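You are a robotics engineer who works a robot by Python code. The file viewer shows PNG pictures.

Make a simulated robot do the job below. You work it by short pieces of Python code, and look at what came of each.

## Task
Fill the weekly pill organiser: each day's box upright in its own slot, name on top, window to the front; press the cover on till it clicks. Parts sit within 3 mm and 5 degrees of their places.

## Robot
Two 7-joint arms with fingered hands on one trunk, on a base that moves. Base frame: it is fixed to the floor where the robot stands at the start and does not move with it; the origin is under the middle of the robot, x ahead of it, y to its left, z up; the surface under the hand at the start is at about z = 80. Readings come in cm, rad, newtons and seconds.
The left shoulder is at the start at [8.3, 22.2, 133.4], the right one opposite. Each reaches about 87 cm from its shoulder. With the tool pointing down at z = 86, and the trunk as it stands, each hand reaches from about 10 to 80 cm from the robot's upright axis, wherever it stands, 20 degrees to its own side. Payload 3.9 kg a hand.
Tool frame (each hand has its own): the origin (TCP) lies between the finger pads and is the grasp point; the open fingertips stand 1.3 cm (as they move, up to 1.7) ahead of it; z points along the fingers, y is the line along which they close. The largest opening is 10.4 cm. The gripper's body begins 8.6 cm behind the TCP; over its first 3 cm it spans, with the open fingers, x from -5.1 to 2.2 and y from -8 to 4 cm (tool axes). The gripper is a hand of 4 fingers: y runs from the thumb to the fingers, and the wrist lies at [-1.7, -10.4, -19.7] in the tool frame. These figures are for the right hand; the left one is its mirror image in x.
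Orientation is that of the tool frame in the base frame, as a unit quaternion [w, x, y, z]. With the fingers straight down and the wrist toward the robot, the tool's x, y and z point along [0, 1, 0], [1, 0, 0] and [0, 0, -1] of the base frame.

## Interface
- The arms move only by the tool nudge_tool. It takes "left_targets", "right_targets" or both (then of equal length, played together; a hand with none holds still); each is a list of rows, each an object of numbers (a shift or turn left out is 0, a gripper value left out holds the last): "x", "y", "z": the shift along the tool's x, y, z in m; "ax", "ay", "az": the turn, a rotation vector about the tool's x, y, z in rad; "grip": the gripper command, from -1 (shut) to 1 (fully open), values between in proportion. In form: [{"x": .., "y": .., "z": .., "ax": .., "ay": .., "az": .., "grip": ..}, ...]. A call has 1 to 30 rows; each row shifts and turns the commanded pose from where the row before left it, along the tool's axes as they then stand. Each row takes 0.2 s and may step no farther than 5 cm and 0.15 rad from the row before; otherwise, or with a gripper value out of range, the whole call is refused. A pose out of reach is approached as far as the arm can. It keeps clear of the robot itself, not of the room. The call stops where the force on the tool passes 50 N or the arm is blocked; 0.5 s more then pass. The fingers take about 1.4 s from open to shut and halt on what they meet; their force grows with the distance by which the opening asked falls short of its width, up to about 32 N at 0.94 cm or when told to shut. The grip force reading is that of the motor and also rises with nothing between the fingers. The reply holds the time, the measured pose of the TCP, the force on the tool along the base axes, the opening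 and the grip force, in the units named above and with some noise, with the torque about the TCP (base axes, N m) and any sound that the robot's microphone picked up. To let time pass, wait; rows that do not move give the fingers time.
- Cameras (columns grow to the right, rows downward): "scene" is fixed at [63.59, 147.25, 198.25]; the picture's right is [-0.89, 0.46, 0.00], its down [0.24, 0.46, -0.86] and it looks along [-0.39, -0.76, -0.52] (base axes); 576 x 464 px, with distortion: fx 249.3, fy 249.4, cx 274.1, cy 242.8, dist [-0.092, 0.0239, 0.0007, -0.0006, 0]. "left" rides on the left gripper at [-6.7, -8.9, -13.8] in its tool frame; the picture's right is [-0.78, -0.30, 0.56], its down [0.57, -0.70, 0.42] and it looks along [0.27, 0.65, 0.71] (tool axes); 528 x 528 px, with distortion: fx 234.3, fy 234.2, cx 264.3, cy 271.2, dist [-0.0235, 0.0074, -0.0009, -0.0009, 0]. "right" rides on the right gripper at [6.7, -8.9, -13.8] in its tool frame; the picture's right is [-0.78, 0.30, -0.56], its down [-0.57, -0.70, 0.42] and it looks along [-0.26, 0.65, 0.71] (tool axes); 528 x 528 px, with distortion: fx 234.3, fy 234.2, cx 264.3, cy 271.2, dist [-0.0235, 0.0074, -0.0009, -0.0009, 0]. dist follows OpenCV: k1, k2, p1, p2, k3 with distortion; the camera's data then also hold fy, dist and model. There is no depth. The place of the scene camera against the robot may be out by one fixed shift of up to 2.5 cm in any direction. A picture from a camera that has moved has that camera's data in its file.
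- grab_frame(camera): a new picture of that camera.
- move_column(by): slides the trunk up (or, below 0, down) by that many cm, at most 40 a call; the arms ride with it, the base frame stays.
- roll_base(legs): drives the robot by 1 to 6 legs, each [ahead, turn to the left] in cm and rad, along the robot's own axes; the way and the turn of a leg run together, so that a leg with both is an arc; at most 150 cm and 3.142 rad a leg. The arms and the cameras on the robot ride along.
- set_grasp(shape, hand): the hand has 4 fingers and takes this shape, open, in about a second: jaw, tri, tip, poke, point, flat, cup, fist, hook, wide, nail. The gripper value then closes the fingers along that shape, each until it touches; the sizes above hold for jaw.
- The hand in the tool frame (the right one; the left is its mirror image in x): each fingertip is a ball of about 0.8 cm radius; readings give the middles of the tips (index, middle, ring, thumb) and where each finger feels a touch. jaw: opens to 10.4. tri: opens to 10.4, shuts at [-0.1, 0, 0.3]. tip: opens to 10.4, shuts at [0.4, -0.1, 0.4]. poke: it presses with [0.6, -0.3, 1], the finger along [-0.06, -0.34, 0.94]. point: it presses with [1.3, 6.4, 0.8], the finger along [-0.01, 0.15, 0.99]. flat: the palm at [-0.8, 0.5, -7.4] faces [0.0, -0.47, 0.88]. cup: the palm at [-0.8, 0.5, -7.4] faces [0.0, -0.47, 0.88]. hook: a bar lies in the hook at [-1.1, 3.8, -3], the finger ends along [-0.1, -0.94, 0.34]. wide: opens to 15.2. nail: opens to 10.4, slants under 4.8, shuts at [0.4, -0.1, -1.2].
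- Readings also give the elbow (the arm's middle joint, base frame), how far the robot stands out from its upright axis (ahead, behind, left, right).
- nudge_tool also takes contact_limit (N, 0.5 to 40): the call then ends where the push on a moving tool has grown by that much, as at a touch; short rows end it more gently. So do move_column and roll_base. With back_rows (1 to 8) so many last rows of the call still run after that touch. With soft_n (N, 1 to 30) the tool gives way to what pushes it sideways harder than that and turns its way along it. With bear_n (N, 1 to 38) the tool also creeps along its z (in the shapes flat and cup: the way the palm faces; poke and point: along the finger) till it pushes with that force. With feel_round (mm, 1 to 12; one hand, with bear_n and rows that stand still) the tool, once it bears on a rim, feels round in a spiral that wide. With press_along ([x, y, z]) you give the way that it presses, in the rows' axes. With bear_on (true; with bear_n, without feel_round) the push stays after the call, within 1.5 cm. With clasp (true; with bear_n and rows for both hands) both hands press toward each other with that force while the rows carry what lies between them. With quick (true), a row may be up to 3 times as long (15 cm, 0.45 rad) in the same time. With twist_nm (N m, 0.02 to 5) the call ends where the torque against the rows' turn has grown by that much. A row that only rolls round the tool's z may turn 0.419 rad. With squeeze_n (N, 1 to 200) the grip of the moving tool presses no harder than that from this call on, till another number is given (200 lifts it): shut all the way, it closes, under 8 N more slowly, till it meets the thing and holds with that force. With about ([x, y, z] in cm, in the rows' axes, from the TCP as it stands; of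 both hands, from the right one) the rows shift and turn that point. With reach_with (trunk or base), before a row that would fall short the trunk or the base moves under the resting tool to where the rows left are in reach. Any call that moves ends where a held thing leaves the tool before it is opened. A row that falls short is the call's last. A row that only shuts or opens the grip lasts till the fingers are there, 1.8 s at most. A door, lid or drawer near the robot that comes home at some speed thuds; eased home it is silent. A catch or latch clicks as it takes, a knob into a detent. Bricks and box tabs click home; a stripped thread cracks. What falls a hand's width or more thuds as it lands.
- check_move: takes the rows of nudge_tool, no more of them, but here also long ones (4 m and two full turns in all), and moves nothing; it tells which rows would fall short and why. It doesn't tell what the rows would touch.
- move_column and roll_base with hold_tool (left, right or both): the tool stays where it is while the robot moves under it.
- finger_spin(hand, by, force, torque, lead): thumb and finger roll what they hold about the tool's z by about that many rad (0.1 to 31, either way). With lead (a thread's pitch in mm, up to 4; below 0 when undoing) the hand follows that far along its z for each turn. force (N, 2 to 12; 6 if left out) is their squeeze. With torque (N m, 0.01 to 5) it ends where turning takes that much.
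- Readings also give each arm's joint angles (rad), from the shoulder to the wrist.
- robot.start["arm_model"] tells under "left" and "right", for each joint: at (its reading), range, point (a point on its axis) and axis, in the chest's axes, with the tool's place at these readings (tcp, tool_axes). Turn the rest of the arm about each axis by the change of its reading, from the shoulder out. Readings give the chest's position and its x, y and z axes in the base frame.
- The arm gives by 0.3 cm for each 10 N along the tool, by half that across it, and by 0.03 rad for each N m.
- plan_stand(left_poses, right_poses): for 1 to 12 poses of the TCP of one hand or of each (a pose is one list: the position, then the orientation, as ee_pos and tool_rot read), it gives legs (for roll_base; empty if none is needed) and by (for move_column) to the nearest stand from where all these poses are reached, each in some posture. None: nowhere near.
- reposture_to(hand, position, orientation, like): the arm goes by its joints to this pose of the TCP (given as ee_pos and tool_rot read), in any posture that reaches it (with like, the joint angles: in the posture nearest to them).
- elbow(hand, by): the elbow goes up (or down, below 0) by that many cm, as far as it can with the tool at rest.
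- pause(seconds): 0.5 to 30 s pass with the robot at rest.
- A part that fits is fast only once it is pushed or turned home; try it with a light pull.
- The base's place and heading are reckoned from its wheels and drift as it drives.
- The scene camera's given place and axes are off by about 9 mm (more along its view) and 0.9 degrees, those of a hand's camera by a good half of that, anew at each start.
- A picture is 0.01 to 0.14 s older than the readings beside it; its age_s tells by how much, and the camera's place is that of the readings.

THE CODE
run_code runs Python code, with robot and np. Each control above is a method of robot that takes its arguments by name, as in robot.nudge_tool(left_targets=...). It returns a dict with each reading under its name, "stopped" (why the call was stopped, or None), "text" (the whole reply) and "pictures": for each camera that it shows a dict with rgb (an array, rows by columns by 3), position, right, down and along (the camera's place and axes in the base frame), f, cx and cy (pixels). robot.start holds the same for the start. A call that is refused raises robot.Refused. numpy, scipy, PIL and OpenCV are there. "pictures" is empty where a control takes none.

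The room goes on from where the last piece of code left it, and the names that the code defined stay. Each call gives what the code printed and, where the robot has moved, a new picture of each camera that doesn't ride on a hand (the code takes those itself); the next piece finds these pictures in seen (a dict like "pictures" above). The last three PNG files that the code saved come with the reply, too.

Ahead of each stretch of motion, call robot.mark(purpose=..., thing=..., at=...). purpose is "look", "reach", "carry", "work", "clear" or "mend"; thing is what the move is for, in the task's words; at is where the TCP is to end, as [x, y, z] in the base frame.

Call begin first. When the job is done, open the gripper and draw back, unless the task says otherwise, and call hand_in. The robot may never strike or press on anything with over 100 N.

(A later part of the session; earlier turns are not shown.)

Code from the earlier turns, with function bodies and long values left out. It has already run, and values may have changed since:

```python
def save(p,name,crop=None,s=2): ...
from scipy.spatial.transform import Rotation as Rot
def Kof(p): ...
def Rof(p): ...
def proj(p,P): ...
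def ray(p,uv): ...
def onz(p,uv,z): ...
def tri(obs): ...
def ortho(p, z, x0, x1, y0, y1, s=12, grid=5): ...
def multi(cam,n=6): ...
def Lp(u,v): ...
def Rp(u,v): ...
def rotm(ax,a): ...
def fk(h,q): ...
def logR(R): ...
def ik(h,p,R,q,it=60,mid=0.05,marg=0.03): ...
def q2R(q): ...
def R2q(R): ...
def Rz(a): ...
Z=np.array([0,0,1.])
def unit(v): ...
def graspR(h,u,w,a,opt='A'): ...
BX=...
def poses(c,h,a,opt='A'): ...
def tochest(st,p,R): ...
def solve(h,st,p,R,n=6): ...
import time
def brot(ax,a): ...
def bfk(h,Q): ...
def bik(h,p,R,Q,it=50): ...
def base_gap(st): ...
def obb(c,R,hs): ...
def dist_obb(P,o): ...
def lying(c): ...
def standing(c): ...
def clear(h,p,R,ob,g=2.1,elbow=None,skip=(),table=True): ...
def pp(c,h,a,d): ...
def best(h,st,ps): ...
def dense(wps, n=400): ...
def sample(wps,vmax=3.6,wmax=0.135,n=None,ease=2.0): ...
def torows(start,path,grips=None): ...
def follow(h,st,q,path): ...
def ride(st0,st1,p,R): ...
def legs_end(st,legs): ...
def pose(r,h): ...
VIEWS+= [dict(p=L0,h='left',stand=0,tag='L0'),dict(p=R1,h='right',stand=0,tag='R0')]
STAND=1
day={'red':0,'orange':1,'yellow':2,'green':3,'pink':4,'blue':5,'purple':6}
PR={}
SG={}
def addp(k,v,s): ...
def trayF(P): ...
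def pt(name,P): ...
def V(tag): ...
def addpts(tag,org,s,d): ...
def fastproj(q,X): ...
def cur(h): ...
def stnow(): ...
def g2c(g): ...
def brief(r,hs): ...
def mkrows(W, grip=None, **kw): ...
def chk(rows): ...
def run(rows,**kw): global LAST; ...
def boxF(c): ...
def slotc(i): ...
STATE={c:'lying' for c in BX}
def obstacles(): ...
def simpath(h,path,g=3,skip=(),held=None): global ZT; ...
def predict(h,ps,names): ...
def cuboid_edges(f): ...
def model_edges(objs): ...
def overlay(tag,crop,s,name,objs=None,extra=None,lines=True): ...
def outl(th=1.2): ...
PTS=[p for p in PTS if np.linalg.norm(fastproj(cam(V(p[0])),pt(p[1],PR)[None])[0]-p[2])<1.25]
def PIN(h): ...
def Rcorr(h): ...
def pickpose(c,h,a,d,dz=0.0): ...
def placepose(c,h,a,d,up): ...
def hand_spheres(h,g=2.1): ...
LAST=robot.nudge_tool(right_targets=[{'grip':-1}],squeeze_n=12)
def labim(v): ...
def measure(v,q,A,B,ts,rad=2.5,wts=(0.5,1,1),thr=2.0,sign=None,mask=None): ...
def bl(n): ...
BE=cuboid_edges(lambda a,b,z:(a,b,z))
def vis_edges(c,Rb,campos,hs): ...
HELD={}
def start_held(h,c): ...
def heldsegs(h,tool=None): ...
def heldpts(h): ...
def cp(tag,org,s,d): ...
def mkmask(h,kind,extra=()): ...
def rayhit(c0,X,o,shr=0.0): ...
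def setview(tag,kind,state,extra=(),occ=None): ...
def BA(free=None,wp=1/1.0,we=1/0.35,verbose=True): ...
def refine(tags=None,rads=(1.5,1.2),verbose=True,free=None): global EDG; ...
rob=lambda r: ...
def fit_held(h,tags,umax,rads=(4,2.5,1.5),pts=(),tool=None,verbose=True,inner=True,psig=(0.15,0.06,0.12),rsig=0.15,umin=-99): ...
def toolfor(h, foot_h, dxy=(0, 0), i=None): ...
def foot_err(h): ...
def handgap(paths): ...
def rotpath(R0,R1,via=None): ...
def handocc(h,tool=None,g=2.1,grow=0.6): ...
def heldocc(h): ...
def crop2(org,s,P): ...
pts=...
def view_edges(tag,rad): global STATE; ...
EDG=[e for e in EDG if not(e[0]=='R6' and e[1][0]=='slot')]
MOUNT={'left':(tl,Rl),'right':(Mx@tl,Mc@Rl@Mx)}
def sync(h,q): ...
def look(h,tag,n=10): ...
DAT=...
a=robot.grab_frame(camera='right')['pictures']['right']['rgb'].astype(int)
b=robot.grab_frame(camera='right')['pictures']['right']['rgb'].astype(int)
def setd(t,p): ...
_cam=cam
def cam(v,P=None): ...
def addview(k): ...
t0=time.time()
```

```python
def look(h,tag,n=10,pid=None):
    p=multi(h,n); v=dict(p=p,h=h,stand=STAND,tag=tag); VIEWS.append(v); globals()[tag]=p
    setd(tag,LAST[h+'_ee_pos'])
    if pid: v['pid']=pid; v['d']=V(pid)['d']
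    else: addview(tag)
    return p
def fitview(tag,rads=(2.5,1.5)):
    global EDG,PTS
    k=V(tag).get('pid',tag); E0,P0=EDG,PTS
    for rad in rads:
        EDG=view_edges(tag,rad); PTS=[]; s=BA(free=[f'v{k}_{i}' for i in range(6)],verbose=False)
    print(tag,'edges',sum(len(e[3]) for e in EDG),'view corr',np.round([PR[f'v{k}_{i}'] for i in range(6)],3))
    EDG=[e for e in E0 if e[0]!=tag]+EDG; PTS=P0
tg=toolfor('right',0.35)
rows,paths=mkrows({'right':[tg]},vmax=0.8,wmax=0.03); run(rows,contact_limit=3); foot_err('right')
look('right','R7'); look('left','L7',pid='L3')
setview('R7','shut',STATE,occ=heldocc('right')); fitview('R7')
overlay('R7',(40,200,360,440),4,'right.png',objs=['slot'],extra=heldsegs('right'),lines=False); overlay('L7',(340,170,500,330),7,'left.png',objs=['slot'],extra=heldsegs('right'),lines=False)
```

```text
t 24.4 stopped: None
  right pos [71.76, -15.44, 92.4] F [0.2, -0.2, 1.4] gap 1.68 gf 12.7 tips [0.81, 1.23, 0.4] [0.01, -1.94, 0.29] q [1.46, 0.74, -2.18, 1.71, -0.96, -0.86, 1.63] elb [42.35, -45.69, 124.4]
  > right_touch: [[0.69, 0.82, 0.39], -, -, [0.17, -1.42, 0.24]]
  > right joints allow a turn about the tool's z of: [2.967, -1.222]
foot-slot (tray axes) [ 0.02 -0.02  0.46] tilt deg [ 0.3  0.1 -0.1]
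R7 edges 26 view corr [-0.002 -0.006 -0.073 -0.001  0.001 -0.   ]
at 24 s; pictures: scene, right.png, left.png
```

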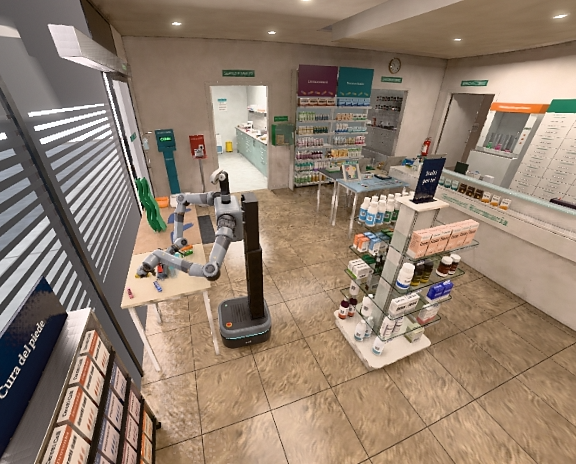

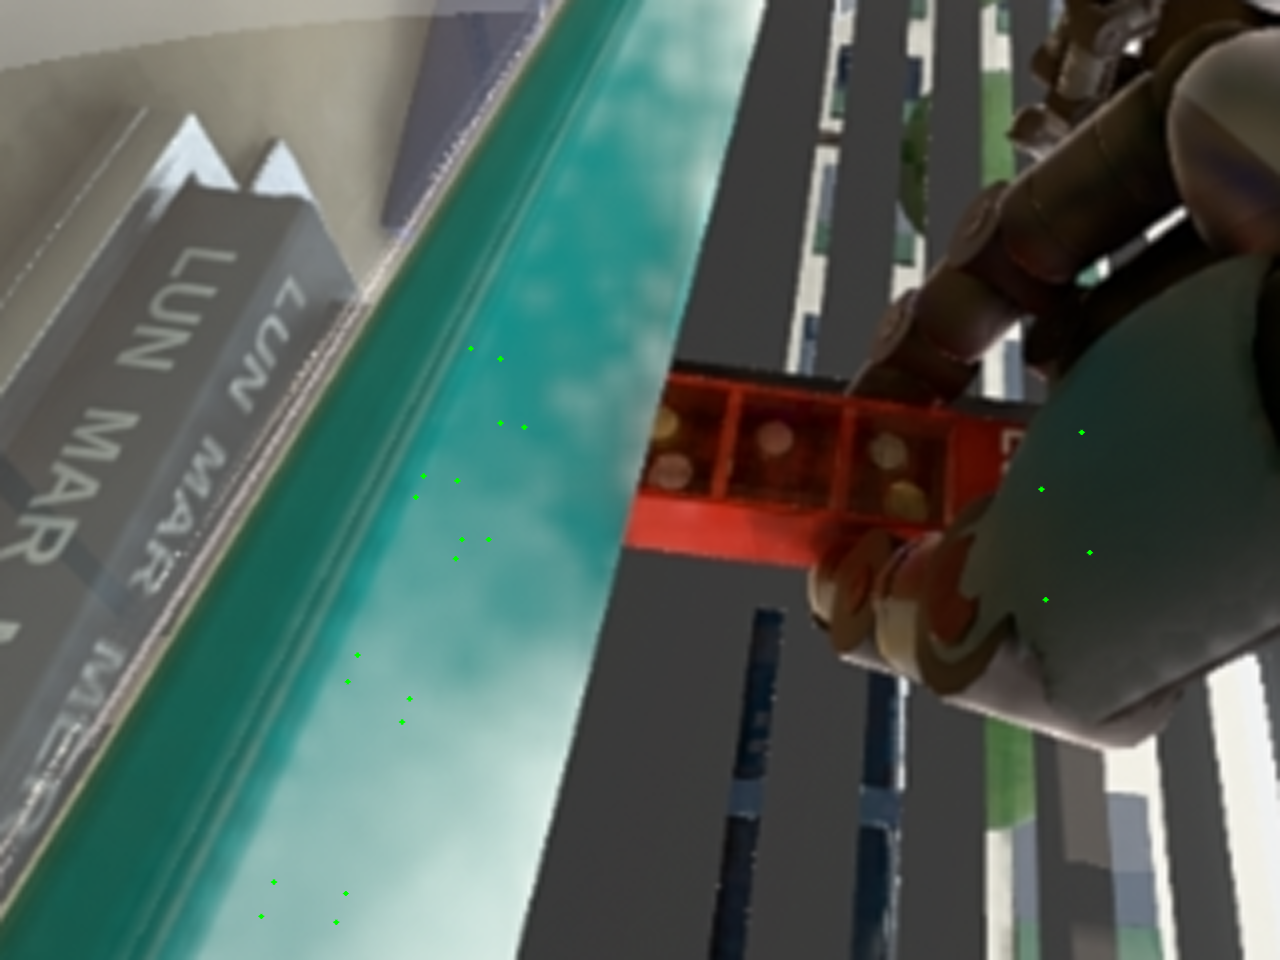

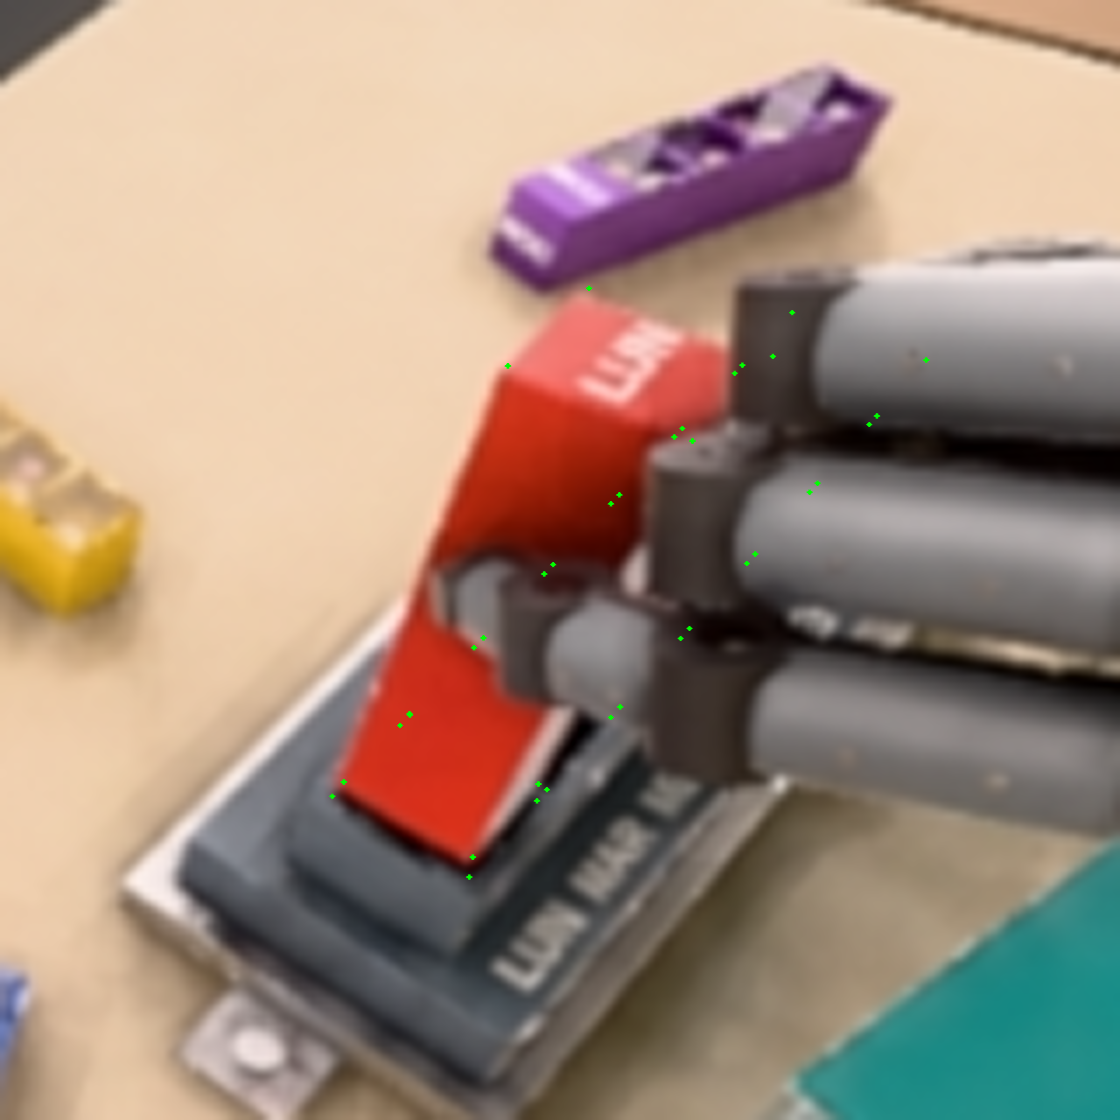

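```python
print(V('R7')['d'].round(2),V('R6')['d'].round(2),L7['position'],L6['position'])
hl7=crop2((340,170),7,[(425,570),(500,540),(640,540),(640,440),(725,420),(725,270),(1400,200),(1400,850),(680,800),(600,730),(490,700),(425,620)])
V('R7')['hmask']=mkmask('right','shut'); V('L7')['hmask']=mkmask('left','mid',[hl7])
setview('L7','mid',STATE,[hl7],occ=heldocc('right')+handocc('right'))
import copy; H0=copy.deepcopy(HELD['right'])
fit_held('right',['R7','L7'],99,rads=(2,1.5),psig=(.5,.15,.3)); foot_err('right')
overlay('L7',(370,240,450,320),14,'left.png',objs=['slot'],extra=heldsegs('right'))
save(L7,'scene.png',(370,240,450,320),14)
```

```text
[-0.05  0.21  0.05] [0.14 0.06 0.03] [ 70.33   6.47 112.51] [ 70.32   6.48 112.51]
fit [('R7', 15, -0.07), ('R7', 21, 0.58), ('R7', 20, -0.1), ('L7', 5, 0.02), ('L7', 3, -0.07), ('L7', 8, -0.12), ('L7', 6, -0.26), ('L7', 21, 0.13), ('L7', 8, -0.0), ('L7', 5, 0.13)] 
 dx [-0.08  0.12 -0.02] drot deg [-1.   0.2 -1. ] pin [ 1.57 -0.16 -0.1 ] pin0 [1.97 0.   0.08]
foot-slot (tray axes) [0.02 0.21 0.38] tilt deg [ 1.3  0.3 -1.1]
at 24 s; pictures: left.png, scene.png
```

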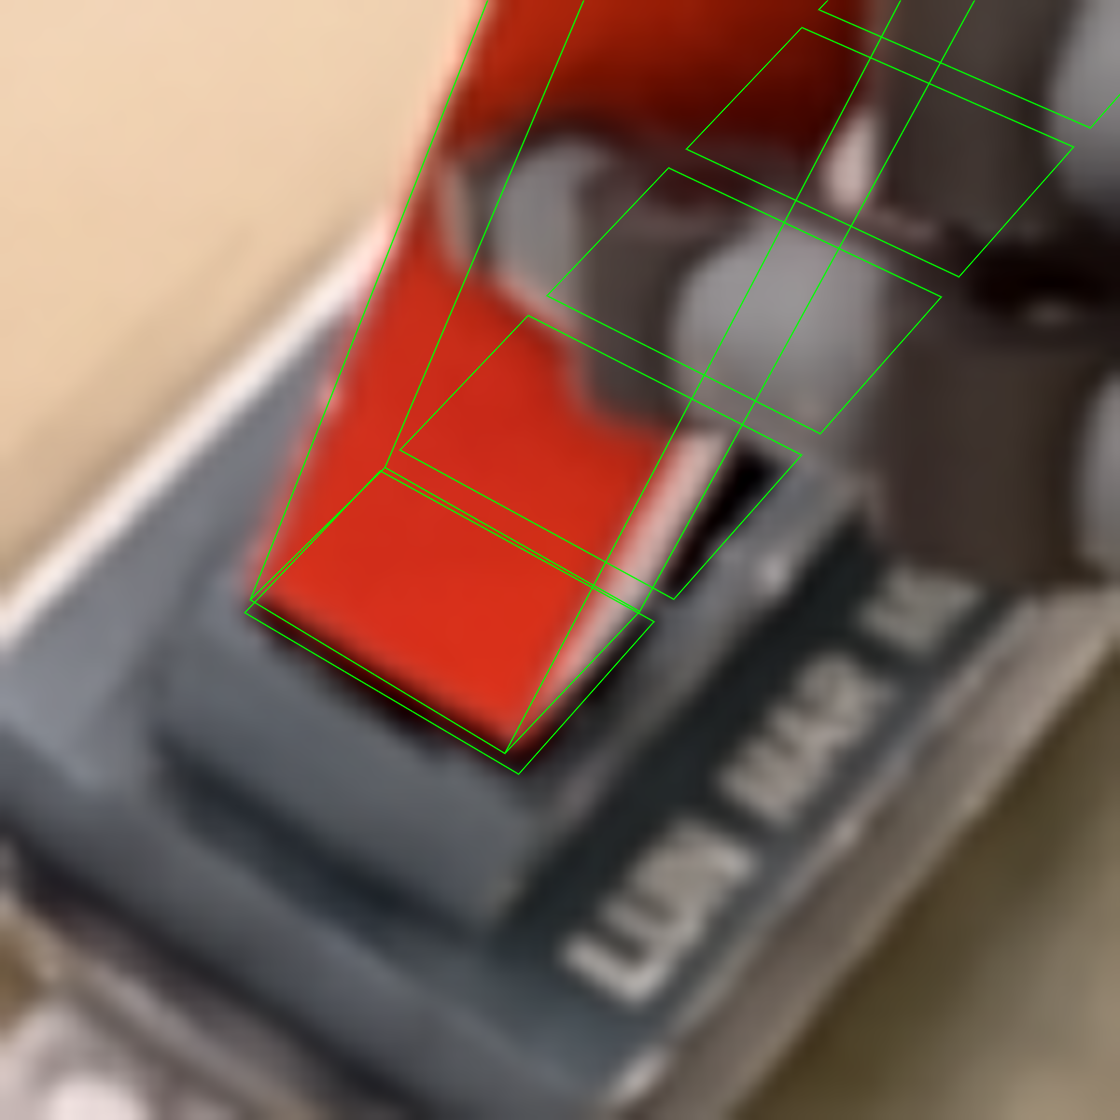

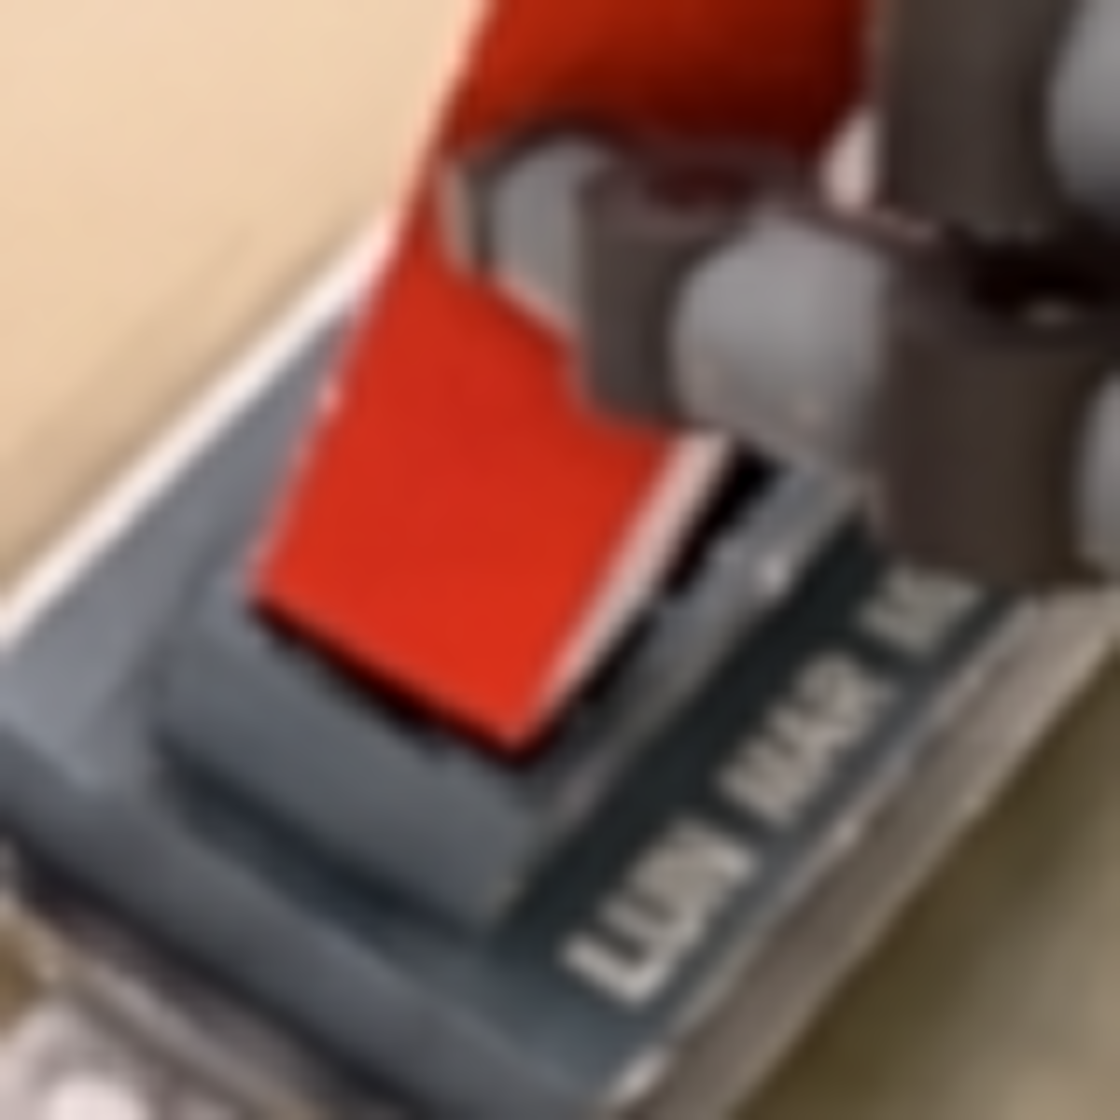

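```python
def cam(v,P=None):
    P=P or PR; q=_cam(v,P); q['position']=q['position']-LAM*v.get('d',0); k=v.get('pid',v['tag'])
    if f'v{k}_0' in P:
        x=np.array([P[f'v{k}_{i}'] for i in range(6)]); q['position']=q['position']+x[:3]; n=np.linalg.norm(x[3:])
        if n>1e-12: Q=rotm(x[3:]/n,n); q['right'],q['down'],q['along']=Q@q['right'],Q@q['down'],Q@q['along']
    return q
LAM=0.5
p,R=cur('right'); o,Rt=trayF(PR); sh=Rt@np.array([-0.02,-0.19,0])
path=[(p+sh*f-Z*dz,R) for f,dz in [(0.5,0.02),(1,0.08),(1,0.2),(1,0.4),(1,0.65),(1,1.0),(1,1.4),(1,1.9),(1,2.4),(1,2.8),(1,3.0)]]
print(clear('right',*path[-1],obstacles(),3.1))
robot.mark(purpose='carry',thing='LUN box (red) into its slot',at=path[-1][0].round(1).tolist())
run({'right_targets':torows((p,R),path)},contact_limit=3); foot_err('right')
look('right','R8'); look('left','L8',pid='L3'); print(V('R8')['d'].round(2))
overlay('L8',(340,190,480,330),8,'left.png',objs=['slot'],extra=heldsegs('right'),lines=False); save(R8,'right.png')
```

```text
[(0.9, 'cover', 7), (2.9, 'tray', 4), (5.1, 'table', 24)]
t 27.1 stopped: None
  right pos [71.57, -15.64, 89.38] F [0.2, 1.0, 0.0] gap 1.68 gf 12.1 tips [0.81, 1.23, 0.4] [0.01, -1.94, 0.29] q [1.42, 0.7, -2.2, 1.64, -0.99, -0.88, 1.67] elb [42.69, -44.86, 122.33]
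  > right_touch: [[0.69, 0.75, 0.45], -, -, [0.17, -1.27, 0.21]]
  > right joints allow a turn about the tool's z of: [2.793, -1.222]
foot-slot (tray axes) [-0.14 -0.02 -2.64] tilt deg [ 1.2  0.3 -1.2]
[-0.06 -0.08  0.  ]
at 27 s; pictures: scene, left.png, right.png
```

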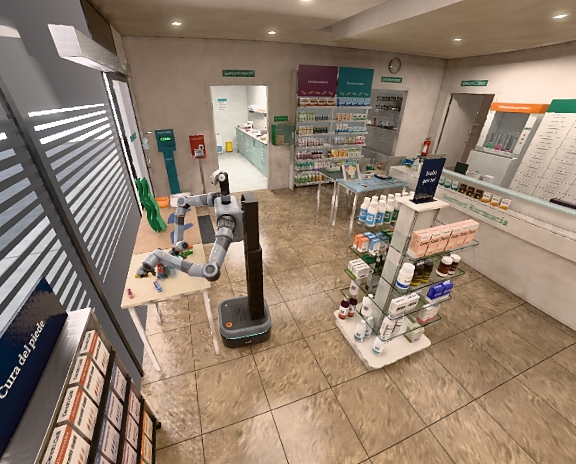

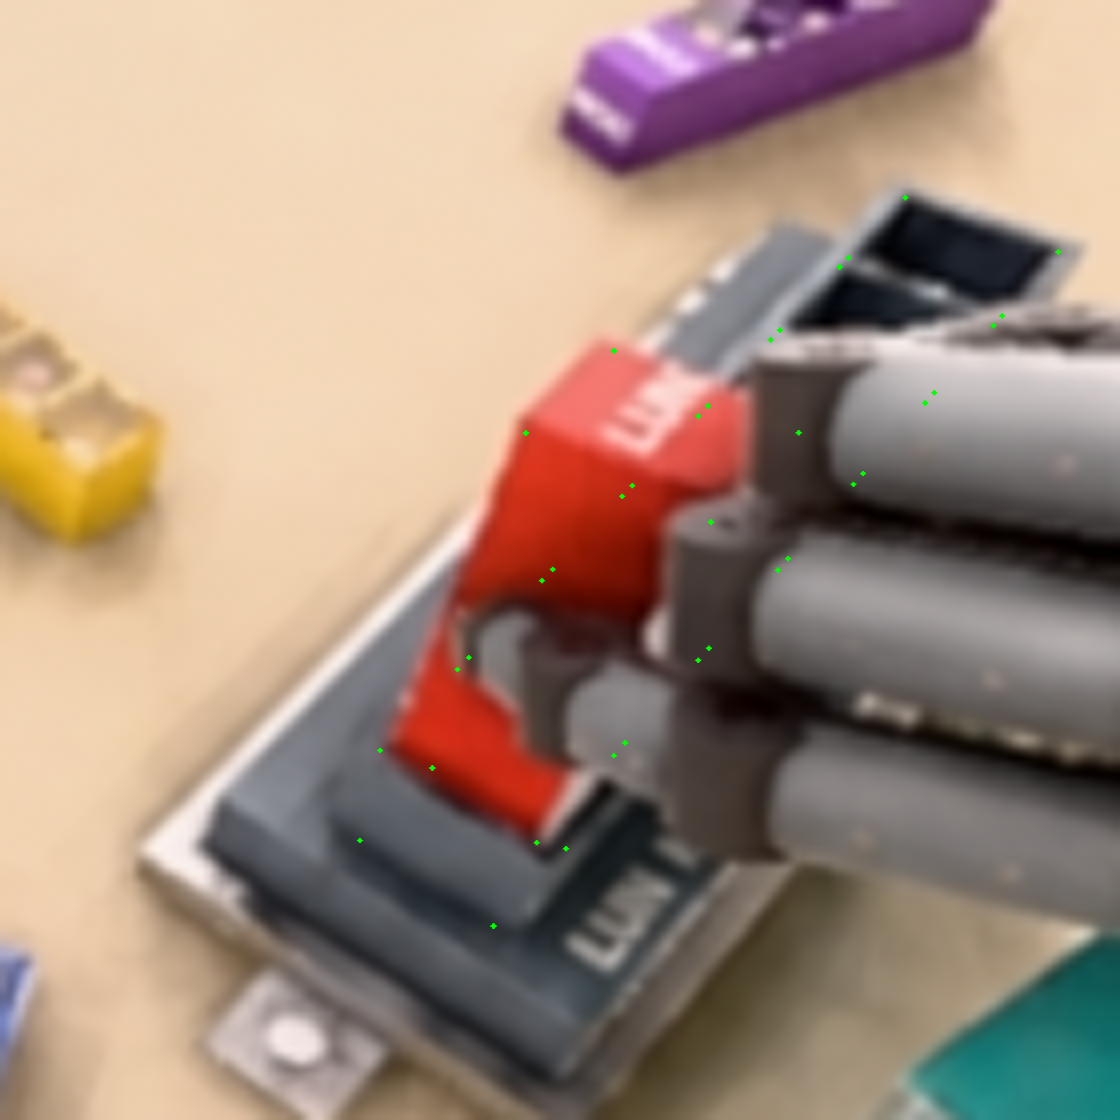

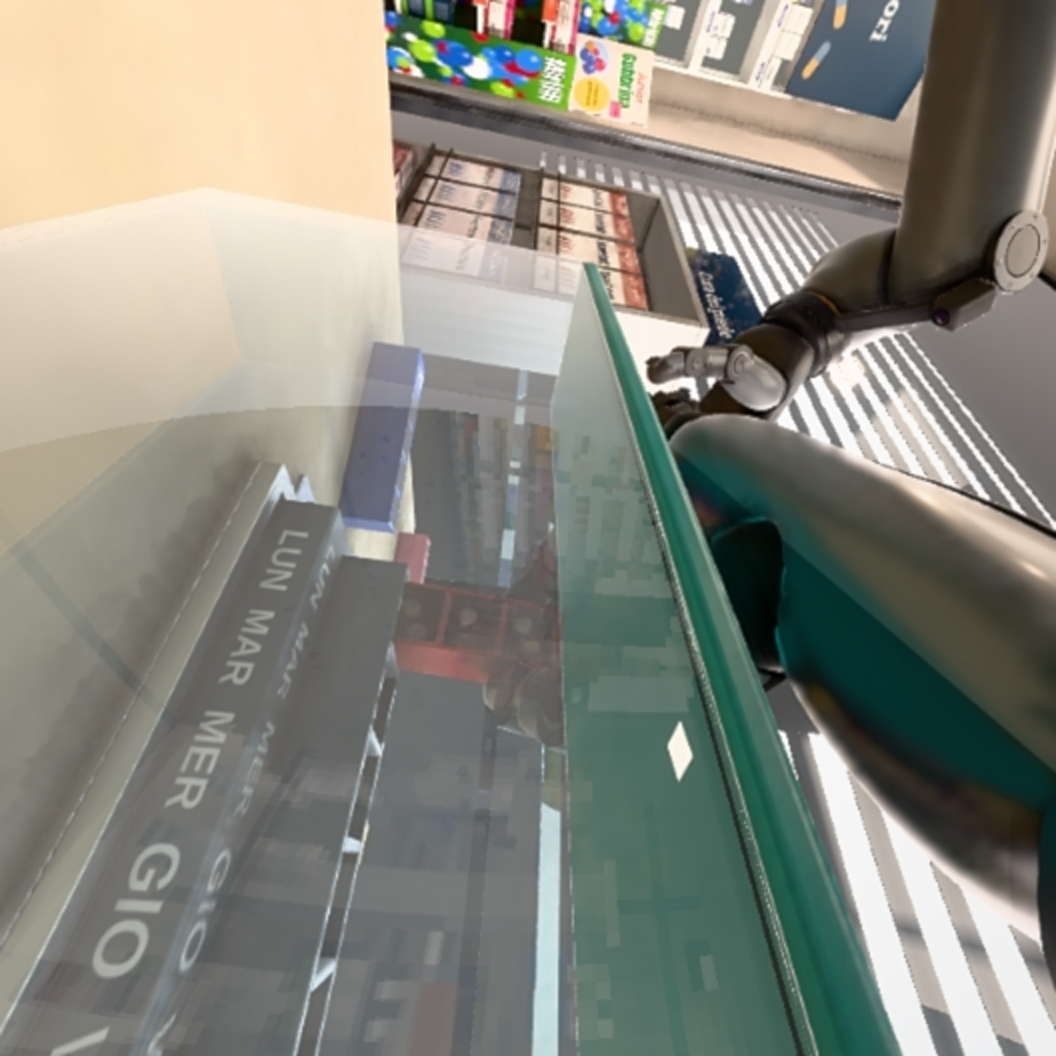

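```python
LAM=0.25
def sync(h,tag):
    v=V(tag); q=v['p']; k=v.get('pid',tag); R=Rof(q).T@MOUNT[h][1]; p=q['position']-R@np.array([6.68*(1 if h=='right' else -1),-8.88,-13.8])
    x=np.array([PR.get(f'v{k}_{i}',0) for i in range(6)]); Q=Rot.from_rotvec(x[3:]).as_matrix()
    c=q['position']-LAM*v.get('d',0)+x[:3]; p=c+Q@(p-q['position']); R=Q@R
    LAST[h+'_ee_pos']=p.tolist(); LAST[h+'_tool_rot']=R2q(R)
EDG=[e for e in EDG if e[0]!='R7']; V('R7').pop('mask'); V('L7').pop('mask')
BA(verbose=False); print({k:round(PR[k],3) for k in['zt','tx','ty','ta','th','L','W','H','purplex','purpley','purplea','bluex','bluey']})
EAX={'right':unit([0.8,3.17,0.11]),'left':unit([-0.85,3.17,0.11])}
def PIN(h): return np.array([0.41 if h=='right' else -0.43,-0.3,0.34])
STATE['red']='in'; HELD.pop('right'); ob=obstacles(); ZT=PR['zt']
for a,d in [(25,1.5),(28,1.5),(30,1.5),(30,2),(33,1.5)]:
    print(a,d,clear('left',*pickpose('purple','left',a,d),ob,4.4,np.array([52,3,108.]),('purple',)),clear('left',*placepose('purple','left',a,d,1.0),ob,3.4,np.array([46,18,102.]),('purple',)))
pk=pickpose('purple','left',30,1.6,0.1); pre=(pk[0]+Z*5,pk[1])
p,R=cur('right'); wr=(np.array([77,-54,96.]),pickpose('pink','right',28,1)[1]); rp=rotpath(R,wr[1])
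WR=[(p+np.array([-0.7,0,6.]),R),(np.array([71,-33,100.]),rp(0.5)),wr]
pl,Rl=cur('left'); rl=rotpath(Rl,pre[1])
WL=[(pl+np.array([0,-1,0.5]),rl(0.1)),(np.array([78,-10,98.]),rl(0.4)),(np.array([77.5,-31,94.]),rl(0.9)),pre]
rows,paths=mkrows({'right':WR,'left':WL},vmax=3.6)
for h in paths: simpath(h,paths[h],3.6,('red',) if h=='right' else ())
handgap(paths); chk(rows)
nm={c:boxF(c)[0] for c in BX}; nm['s5']=slotc(5); nm['s6']=slotc(6); nm['s6top']=slotc(6)+Z*10; predict('right',wr,nm); predict('left',pre,nm)
for a,b in list(zip(paths['right'],paths['left']))[::2]: print(a[0].round(0),b[0].round(0))
```

```text
{'zt': 80.202, 'tx': 70.632, 'ty': -23.236, 'ta': -0.144, 'th': 4.722, 'L': 9.862, 'W': 2.162, 'H': 2.463, 'purplex': 74.552, 'purpley': -41.599, 'purplea': 1.037, 'bluex': 76.219, 'bluey': -4.23}
25 1.5 [(1.9, 'plinth', 5), (2.3, 'table', 1), (2.8, 'tray', 6)] [(1.0, 'cover', 24), (4.7, 'tray', 4), (6.9, 'plinth', 4)]
28 1.5 [(1.8, 'plinth', 5), (2.2, 'table', 1), (2.7, 'tray', 6)] [(1.2, 'cover', 24), (4.7, 'tray', 4), (6.9, 'plinth', 4)]
30 1.5 [(1.8, 'plinth', 5), (2.2, 'table', 1), (2.7, 'tray', 6)] [(1.4, 'cover', 24), (4.7, 'tray', 4), (6.9, 'plinth', 4)]
30 2 [(2.1, 'plinth', 5), (2.2, 'table', 1), (2.8, 'tray', 6)] [(1.2, 'cover', 24), (4.2, 'tray', 4), (6.4, 'plinth', 4)]
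33 1.5 [(1.7, 'plinth', 5), (1.9, 'table', 12), (2.6, 'tray', 6)] [(1.8, 'cover', 24), (4.7, 'tray', 4), (6.9, 'plinth', 4)]
right sim worst margin (np.float64(0.44), 4, 8) err 0.01 q [ 0.9  0.9 -0.7  1.   1.7 -1.  -0. ] elbow [ 35. -52. 117.] clear ((1.3, 'cover', 24), 0)
left sim worst margin (np.float64(0.44), 2, 18) err 0.0 q [ 1.1  0.  -1.1  0.9  0.7 -0.7  1.2] elbow [ 51.   3. 110.] clear ((3.3, 'purple', 4), 18)
hand gap 7.1 at 11
CHECK 19 rows: every row is in reach
{'red': [196.0, 548.0], 'orange': [-325.0, 2093.0], 'yellow': [149.0, 500.0], 'green': [-485.0, 1629.0], 'blue': [-188.0, 522.0], 'purple': [300.0, 710.0], 'pink': [63.0, 382.0], 's5': [-3.0, 700.0], 's6': [35.0, 722.0], 's6top': [-196.0, 644.0]}
{'red': [291.0, 699.0], 'orange': [2804.0, 2749.0], 'yellow': [152.0, 728.0], 'green': [2762.0, 4655.0], 'blue': [-995.0, 1846.0], 'purple': [619.0, 676.0], 'pink': [-248.0, 777.0], 's5': [368.0, 1046.0], 's6': [456.0, 991.0], 's6top': [264.0, 1195.0]}
[ 71. -16.  90.] [78.  2. 97.]
[ 71. -16.  95.] [78. -0. 98.]
[ 71. -20.  98.] [78. -5. 98.]
[ 71. -25.  99.] [ 78. -11.  98.]
[ 71. -29. 100.] [ 78. -18.  97.]
[ 71. -35. 100.] [ 78. -25.  96.]
[ 72. -40. 100.] [ 77. -32.  94.]
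[ 74. -46.  98.] [ 77. -36.  90.]
[ 76. -52.  97.] [ 77. -38.  87.]
[ 77. -54.  96.] [ 77. -38.  87.]
at 27 s; pictures: scene
```

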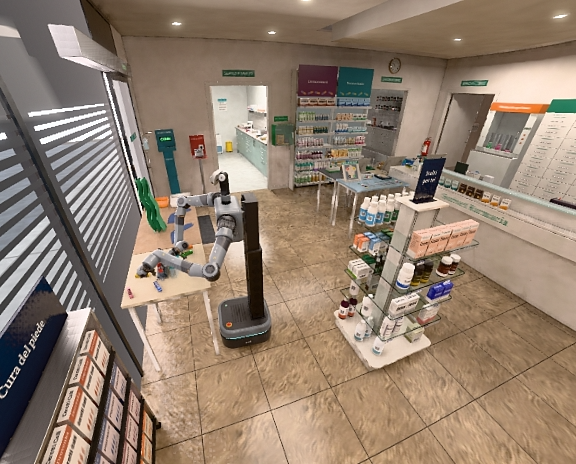

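```python
for pos,yaw,a in [((77,-52,95),45,28),((78,-50,94),60,25),((76,-50,93),40,35),((80,-50,94),35,25)]:
    R_=Rz(np.radians(yaw))@graspR('right',np.array([0,-1.,0]),Z,np.radians(a),'B'); w=(np.array(pos,float),R_)
    print(pos,yaw,a,'cam',(w[0]+R_@[6.7,-8.9,-13.8]).round(0),'wrist',(w[0]+R_@[-1.7,-10.4,-19.7]).round(0),best('right',stnow(),w)[:2]); predict('right',w,{k:nm[k] for k in['s5','s6','s6top','purple','yellow']})
```

```text
(77, -52, 95) 45 28 cam [ 71. -59. 110.] wrist [ 77. -67. 112.] (np.float64(-1.0), array([ 0.75278851,  0.88063065, -0.46323061,  1.30631906,  1.71946283,
       -1.65209359, -0.54184624]))
{'s5': [284.0, 476.0], 's6': [285.0, 500.0], 's6top': [237.0, 371.0], 'purple': [405.0, 621.0], 'yellow': [450.0, 429.0]}
(78, -50, 94) 60 25 cam [ 73. -58. 109.] wrist [ 81. -64. 111.] (np.float64(-1.0), array([ 0.99977808,  0.73684464, -0.63082192,  0.93097331,  1.65915295,
       -1.7704313 , -0.88228926]))
{'s5': [343.0, 445.0], 's6': [337.0, 469.0], 's6top': [313.0, 334.0], 'purple': [420.0, 617.0], 'yellow': [519.0, 433.0]}
(76, -50, 93) 40 35 cam [ 71. -58. 108.] wrist [ 76. -66. 108.] (np.float64(-1.0), array([ 0.58907513,  0.84934878, -0.30130839,  1.451437  ,  1.67852352,
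       -1.57339925, -0.36522871]))
{'s5': [293.0, 511.0], 's6': [297.0, 535.0], 's6top': [231.0, 404.0], 'purple': [439.0, 644.0], 'yellow': [455.0, 442.0]}
(80, -50, 94) 35 25 cam [ 73. -55. 109.] wrist [ 77. -64. 111.] (np.float64(-1.0), array([ 1.60066223,  0.33426305, -0.54492812,  0.05491   ,  1.57038109,
       -1.49008553, -1.27504582]))
{'s5': [164.0, 513.0], 's6': [169.0, 544.0], 's6top': [73.0, 396.0], 'purple': [338.0, 671.0], 'yellow': [365.0, 435.0]}
at 27 s; pictures: none, as the robot has not moved
```

```python
R_=Rz(np.radians(22))@graspR('right',np.array([0,-1.,0]),Z,np.radians(28),'B'); wr=(np.array([66,-52,95.]),R_)
print(best('right',stnow(),wr)[:2]); predict('right',wr,{k:nm[k] for k in['s5','s6','s6top','purple','yellow']})
rp=rotpath(R,wr[1])
WR=[(p+np.array([-0.7,0,6.]),R),(np.array([68,-33,100.]),rp(0.5)),wr]
WL=[(pl+np.array([0,-1,0.5]),rl(0.1)),(np.array([78.5,-9,98.]),rl(0.4)),(np.array([78,-30,94.]),rl(0.9)),pre]
rows,paths=mkrows({'right':WR,'left':WL},vmax=3.6)
for h in paths: simpath(h,paths[h],3.6,('red',) if h=='right' else ())
handgap(paths); chk(rows)
```

```text
(np.float64(0.8940113594092005), array([ 1.07121236,  1.27693402, -1.57589798,  1.02406652, -0.33859378,
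        1.03214859,  2.10795864]))
{'s5': [306.0, 474.0], 's6': [322.0, 494.0], 's6top': [287.0, 368.0], 'purple': [474.0, 567.0], 'yellow': [412.0, 404.0]}
right sim worst margin (np.float64(0.34), 3, 11) err 0.01 q [ 1.1  1.3 -1.7  1.  -0.3  1.   2.1] elbow [ 29. -56. 123.] clear ((1.3, 'cover', 24), 0)
left sim worst margin (np.float64(0.44), 2, 16) err 0.0 q [ 1.1  0.  -1.1  0.9  0.7 -0.7  1.2] elbow [ 51.   3. 110.] clear ((3.3, 'purple', 4), 16)
hand gap 7.7 at 11
CHECK 17 rows: every row is in reach
at 27 s; pictures: scene
```

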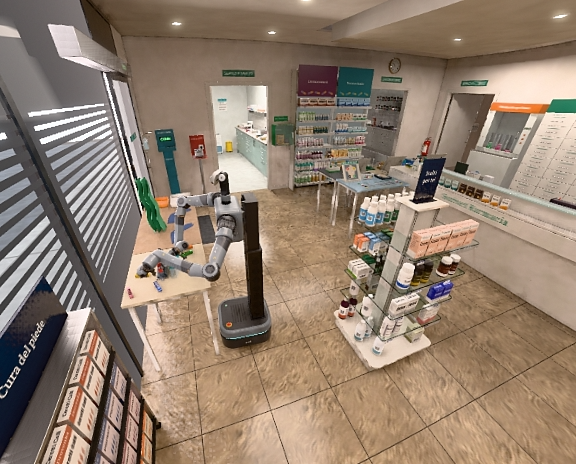

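```python
robot.mark(purpose='clear',thing='LUN box (red)',at=cur('right')[0].round(1).tolist())
LAST=robot.nudge_tool(right_targets=[{'grip':g2c(3.8)}]); brief(LAST,['right'])
look('left','L9',pid='L3')
def insegs(c,floor=0.9,i=None):
    o,Rt=trayF(PR); Rw=np.c_[Z,np.cross(-Rt[:,0],Z),-Rt[:,0]]; cw=np.r_[slotc(day[c])[:2],PR['zt']+floor+PR['L']/2]
    return [(cw+Rw@bl(a),cw+Rw@bl(b)) for a,b in BE]
overlay('L9',(340,190,480,330),8,'left.png',objs=['slot'],extra=insegs('red'),lines=False)
```

```text
t 28.7 stopped: None
  right pos [71.55, -15.63, 89.36] F [-0.1, -0.5, -0.6] gap 3.97 gf 0.2 tips [0.94, 2.58, 0.43] [0.06, -2.89, 0.33] q [1.42, 0.7, -2.2, 1.64, -0.99, -0.88, 1.66] elb [42.69, -44.86, 122.33]
  > left_mean force: [0.08, -0.09, -0.11]
  > right_mean force: [0.05, 0.13, -0.19]
  > right joints allow a turn about the tool's z of: [2.793, -1.222]
at 29 s; pictures: scene, left.png
```

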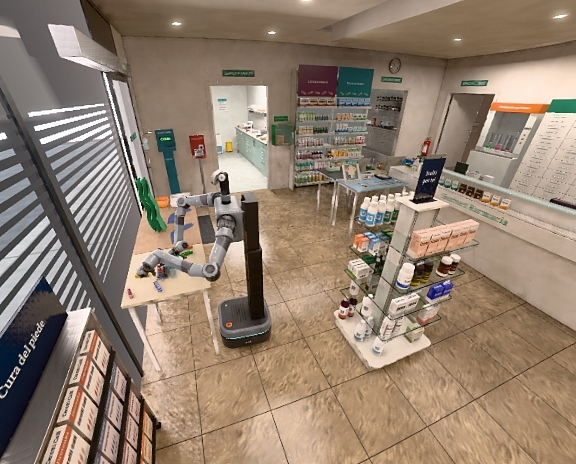

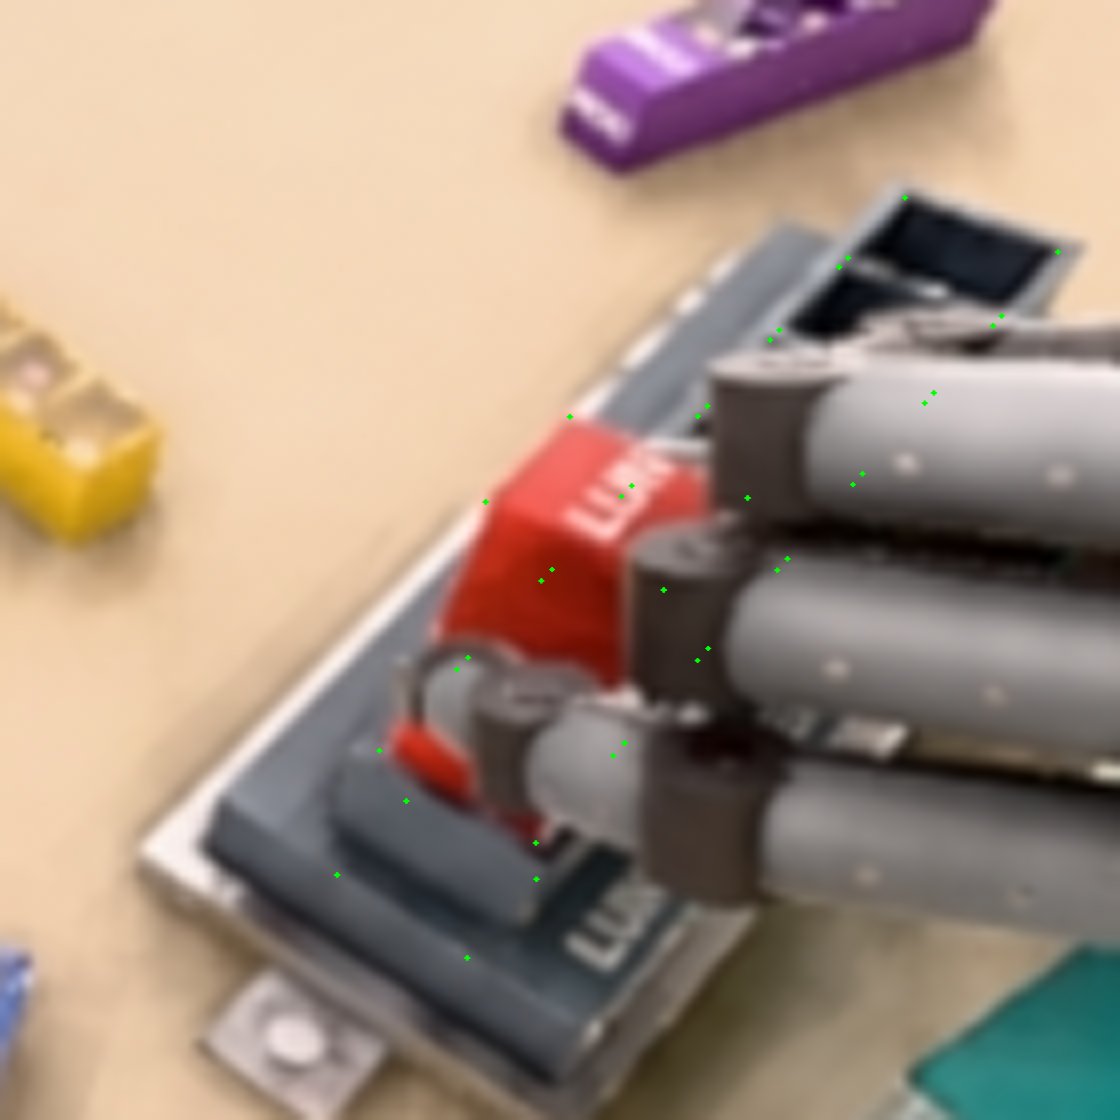

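```python
p,R=cur('right')
WR=[(p+np.array([-0.7,0,6.]),R),(np.array([68,-33,100.]),rp(0.5)),wr]
rows,paths=mkrows({'right':WR,'left':WL},vmax=3.6,grip={'right':{5:g2c(4.4)}})
robot.mark(purpose='reach',thing='DOM box (purple)',at=pre[0].round(1).tolist())
run(rows)
look('left','L10'); look('right','R10')
overlay('L10',(40,200,400,528),3,'left.png',lines=False,extra=insegs('red')); overlay('R10',(0,60,330,400),3,'right.png',lines=False,extra=insegs('red'))
```

```text
t 32.7 stopped: None
  right pos [66.01, -51.87, 94.98] F [0.4, -0.1, 0.6] gap 4.45 gf 0.1 tips [0.95, 2.86, 0.45] [0.02, -3.19, 0.31] q [0.91, 1.23, -1.28, 0.97, -0.54, 1.09, 2.18] elb [28.39, -55.74, 120.3]
  left pos [76.52, -38.26, 86.81] F [0.4, -0.2, 0.6] gap 4.63 gf 0.0 tips [-0.93, 3.02, 0.38] [-0.01, -3.19, 0.26] q [1.0, -0.01, -0.96, 0.83, 0.62, -0.74, 1.14] elb [49.68, 2.23, 109.07]
  > left joints allow a turn about the tool's z of: [0.524, -0.524]
  > right joints allow a turn about the tool's z of: [0.524, -0.524]
at 33 s; pictures: scene, left.png, right.png
```

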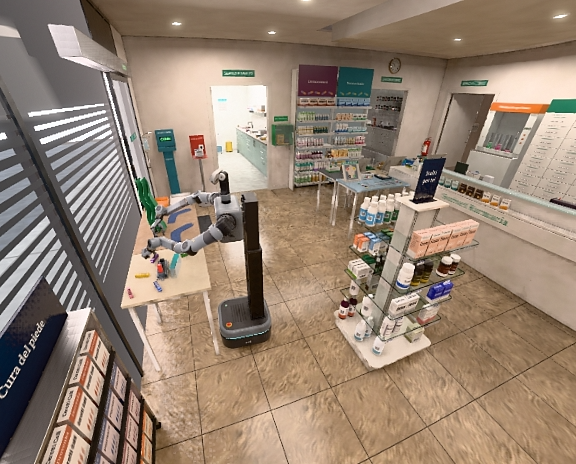

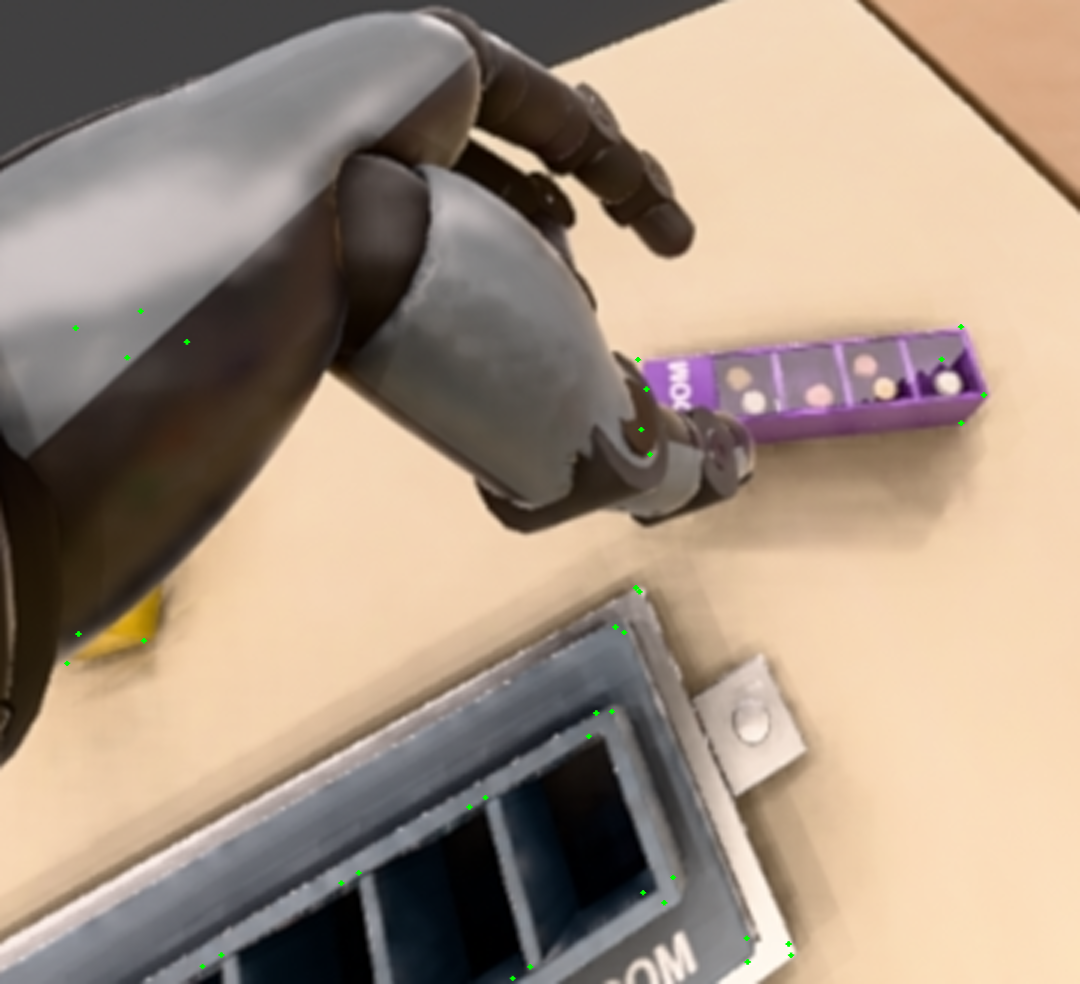

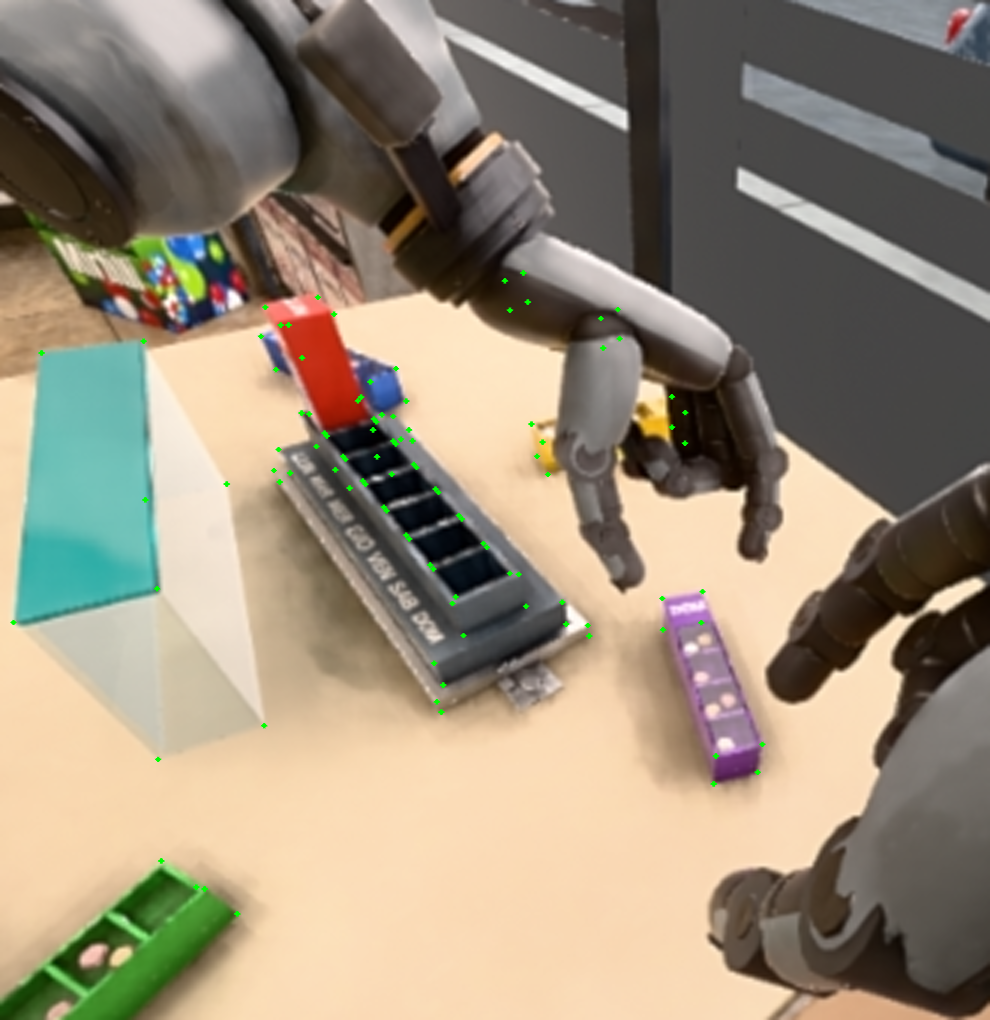

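```python
addpts('L10',(40,200),3,{('purple',-1,-1,1):(968,328),('purple',-1,1,1):(990,396),('purple',-1,1,0):(964,422),('slot',6,1,-1):(603,735),('slot',6,1,1):(500,793),('slot',5,1,-1):(484,803),('slot',5,1,1):(376,869),('slot',4,1,-1):(358,879),('slot',4,1,1):(238,950),('slot',6,-1,-1):(659,897),('plate',1,-1,1):(641,587),('plate',-1,-1,1):(797,953)})
setview('L10','mid',STATE); setview('R10','mid',STATE,occ=handocc('left',g=4.6))
def quiet(): print({k:round(PR[k],3) for k in PR if k[0]!='v' and (k[:4] in('left','righ') or k in('zt','tx','ty','ta','th','pitch','sw','sd','L','W','H','cH','cW','cL'))})
BA(verbose=False); refine(['L10','R10'],rads=(2.5,1.5),verbose=False); refine(rads=(1.3,),verbose=False); quiet()
print({k:np.round([PR[f'v{k}_{i}'] for i in range(3)],2).tolist() for k in ['L3','R4','R6','L10','R10']}, V('L10')['d'].round(2),V('R10')['d'].round(2))
overlay('L10',(40,200,400,528),3,'left.png',objs=['purple','slot','block']); overlay('R10',(0,60,330,400),3,'right.png',objs=['purple','slot','cover','green'],extra=insegs('red'))
```

```text
{'leftt0': -0.074, 'leftr0': 0.009, 'leftt1': 0.315, 'leftr1': -0.005, 'leftt2': 0.031, 'leftr2': -0.003, 'rightt0': -0.056, 'rightr0': -0.005, 'rightt1': 0.085, 'rightr1': -0.006, 'rightt2': 0.858, 'rightr2': -0.007, 'zt': 80.125, 'tx': 70.656, 'ty': -23.23, 'ta': -0.145, 'th': 4.75, 'pitch': 2.596, 'sw': 2.261, 'sd': 2.669, 'L': 9.879, 'W': 2.169, 'H': 2.48, 'cL': 19.262, 'cW': 3.99, 'cH': 8.918}
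{'L3': [-0.06, -0.03, -0.02], 'R4': [-0.03, -0.01, 0.02], 'R6': [0.07, 0.04, -0.03], 'L10': [0.03, 0.09, 0.04], 'R10': [-0.03, -0.0, 0.03]} [-0.14  0.1  -0.09] [ 0.1  -0.08 -0.01]
at 33 s; pictures: left.png, right.png
```

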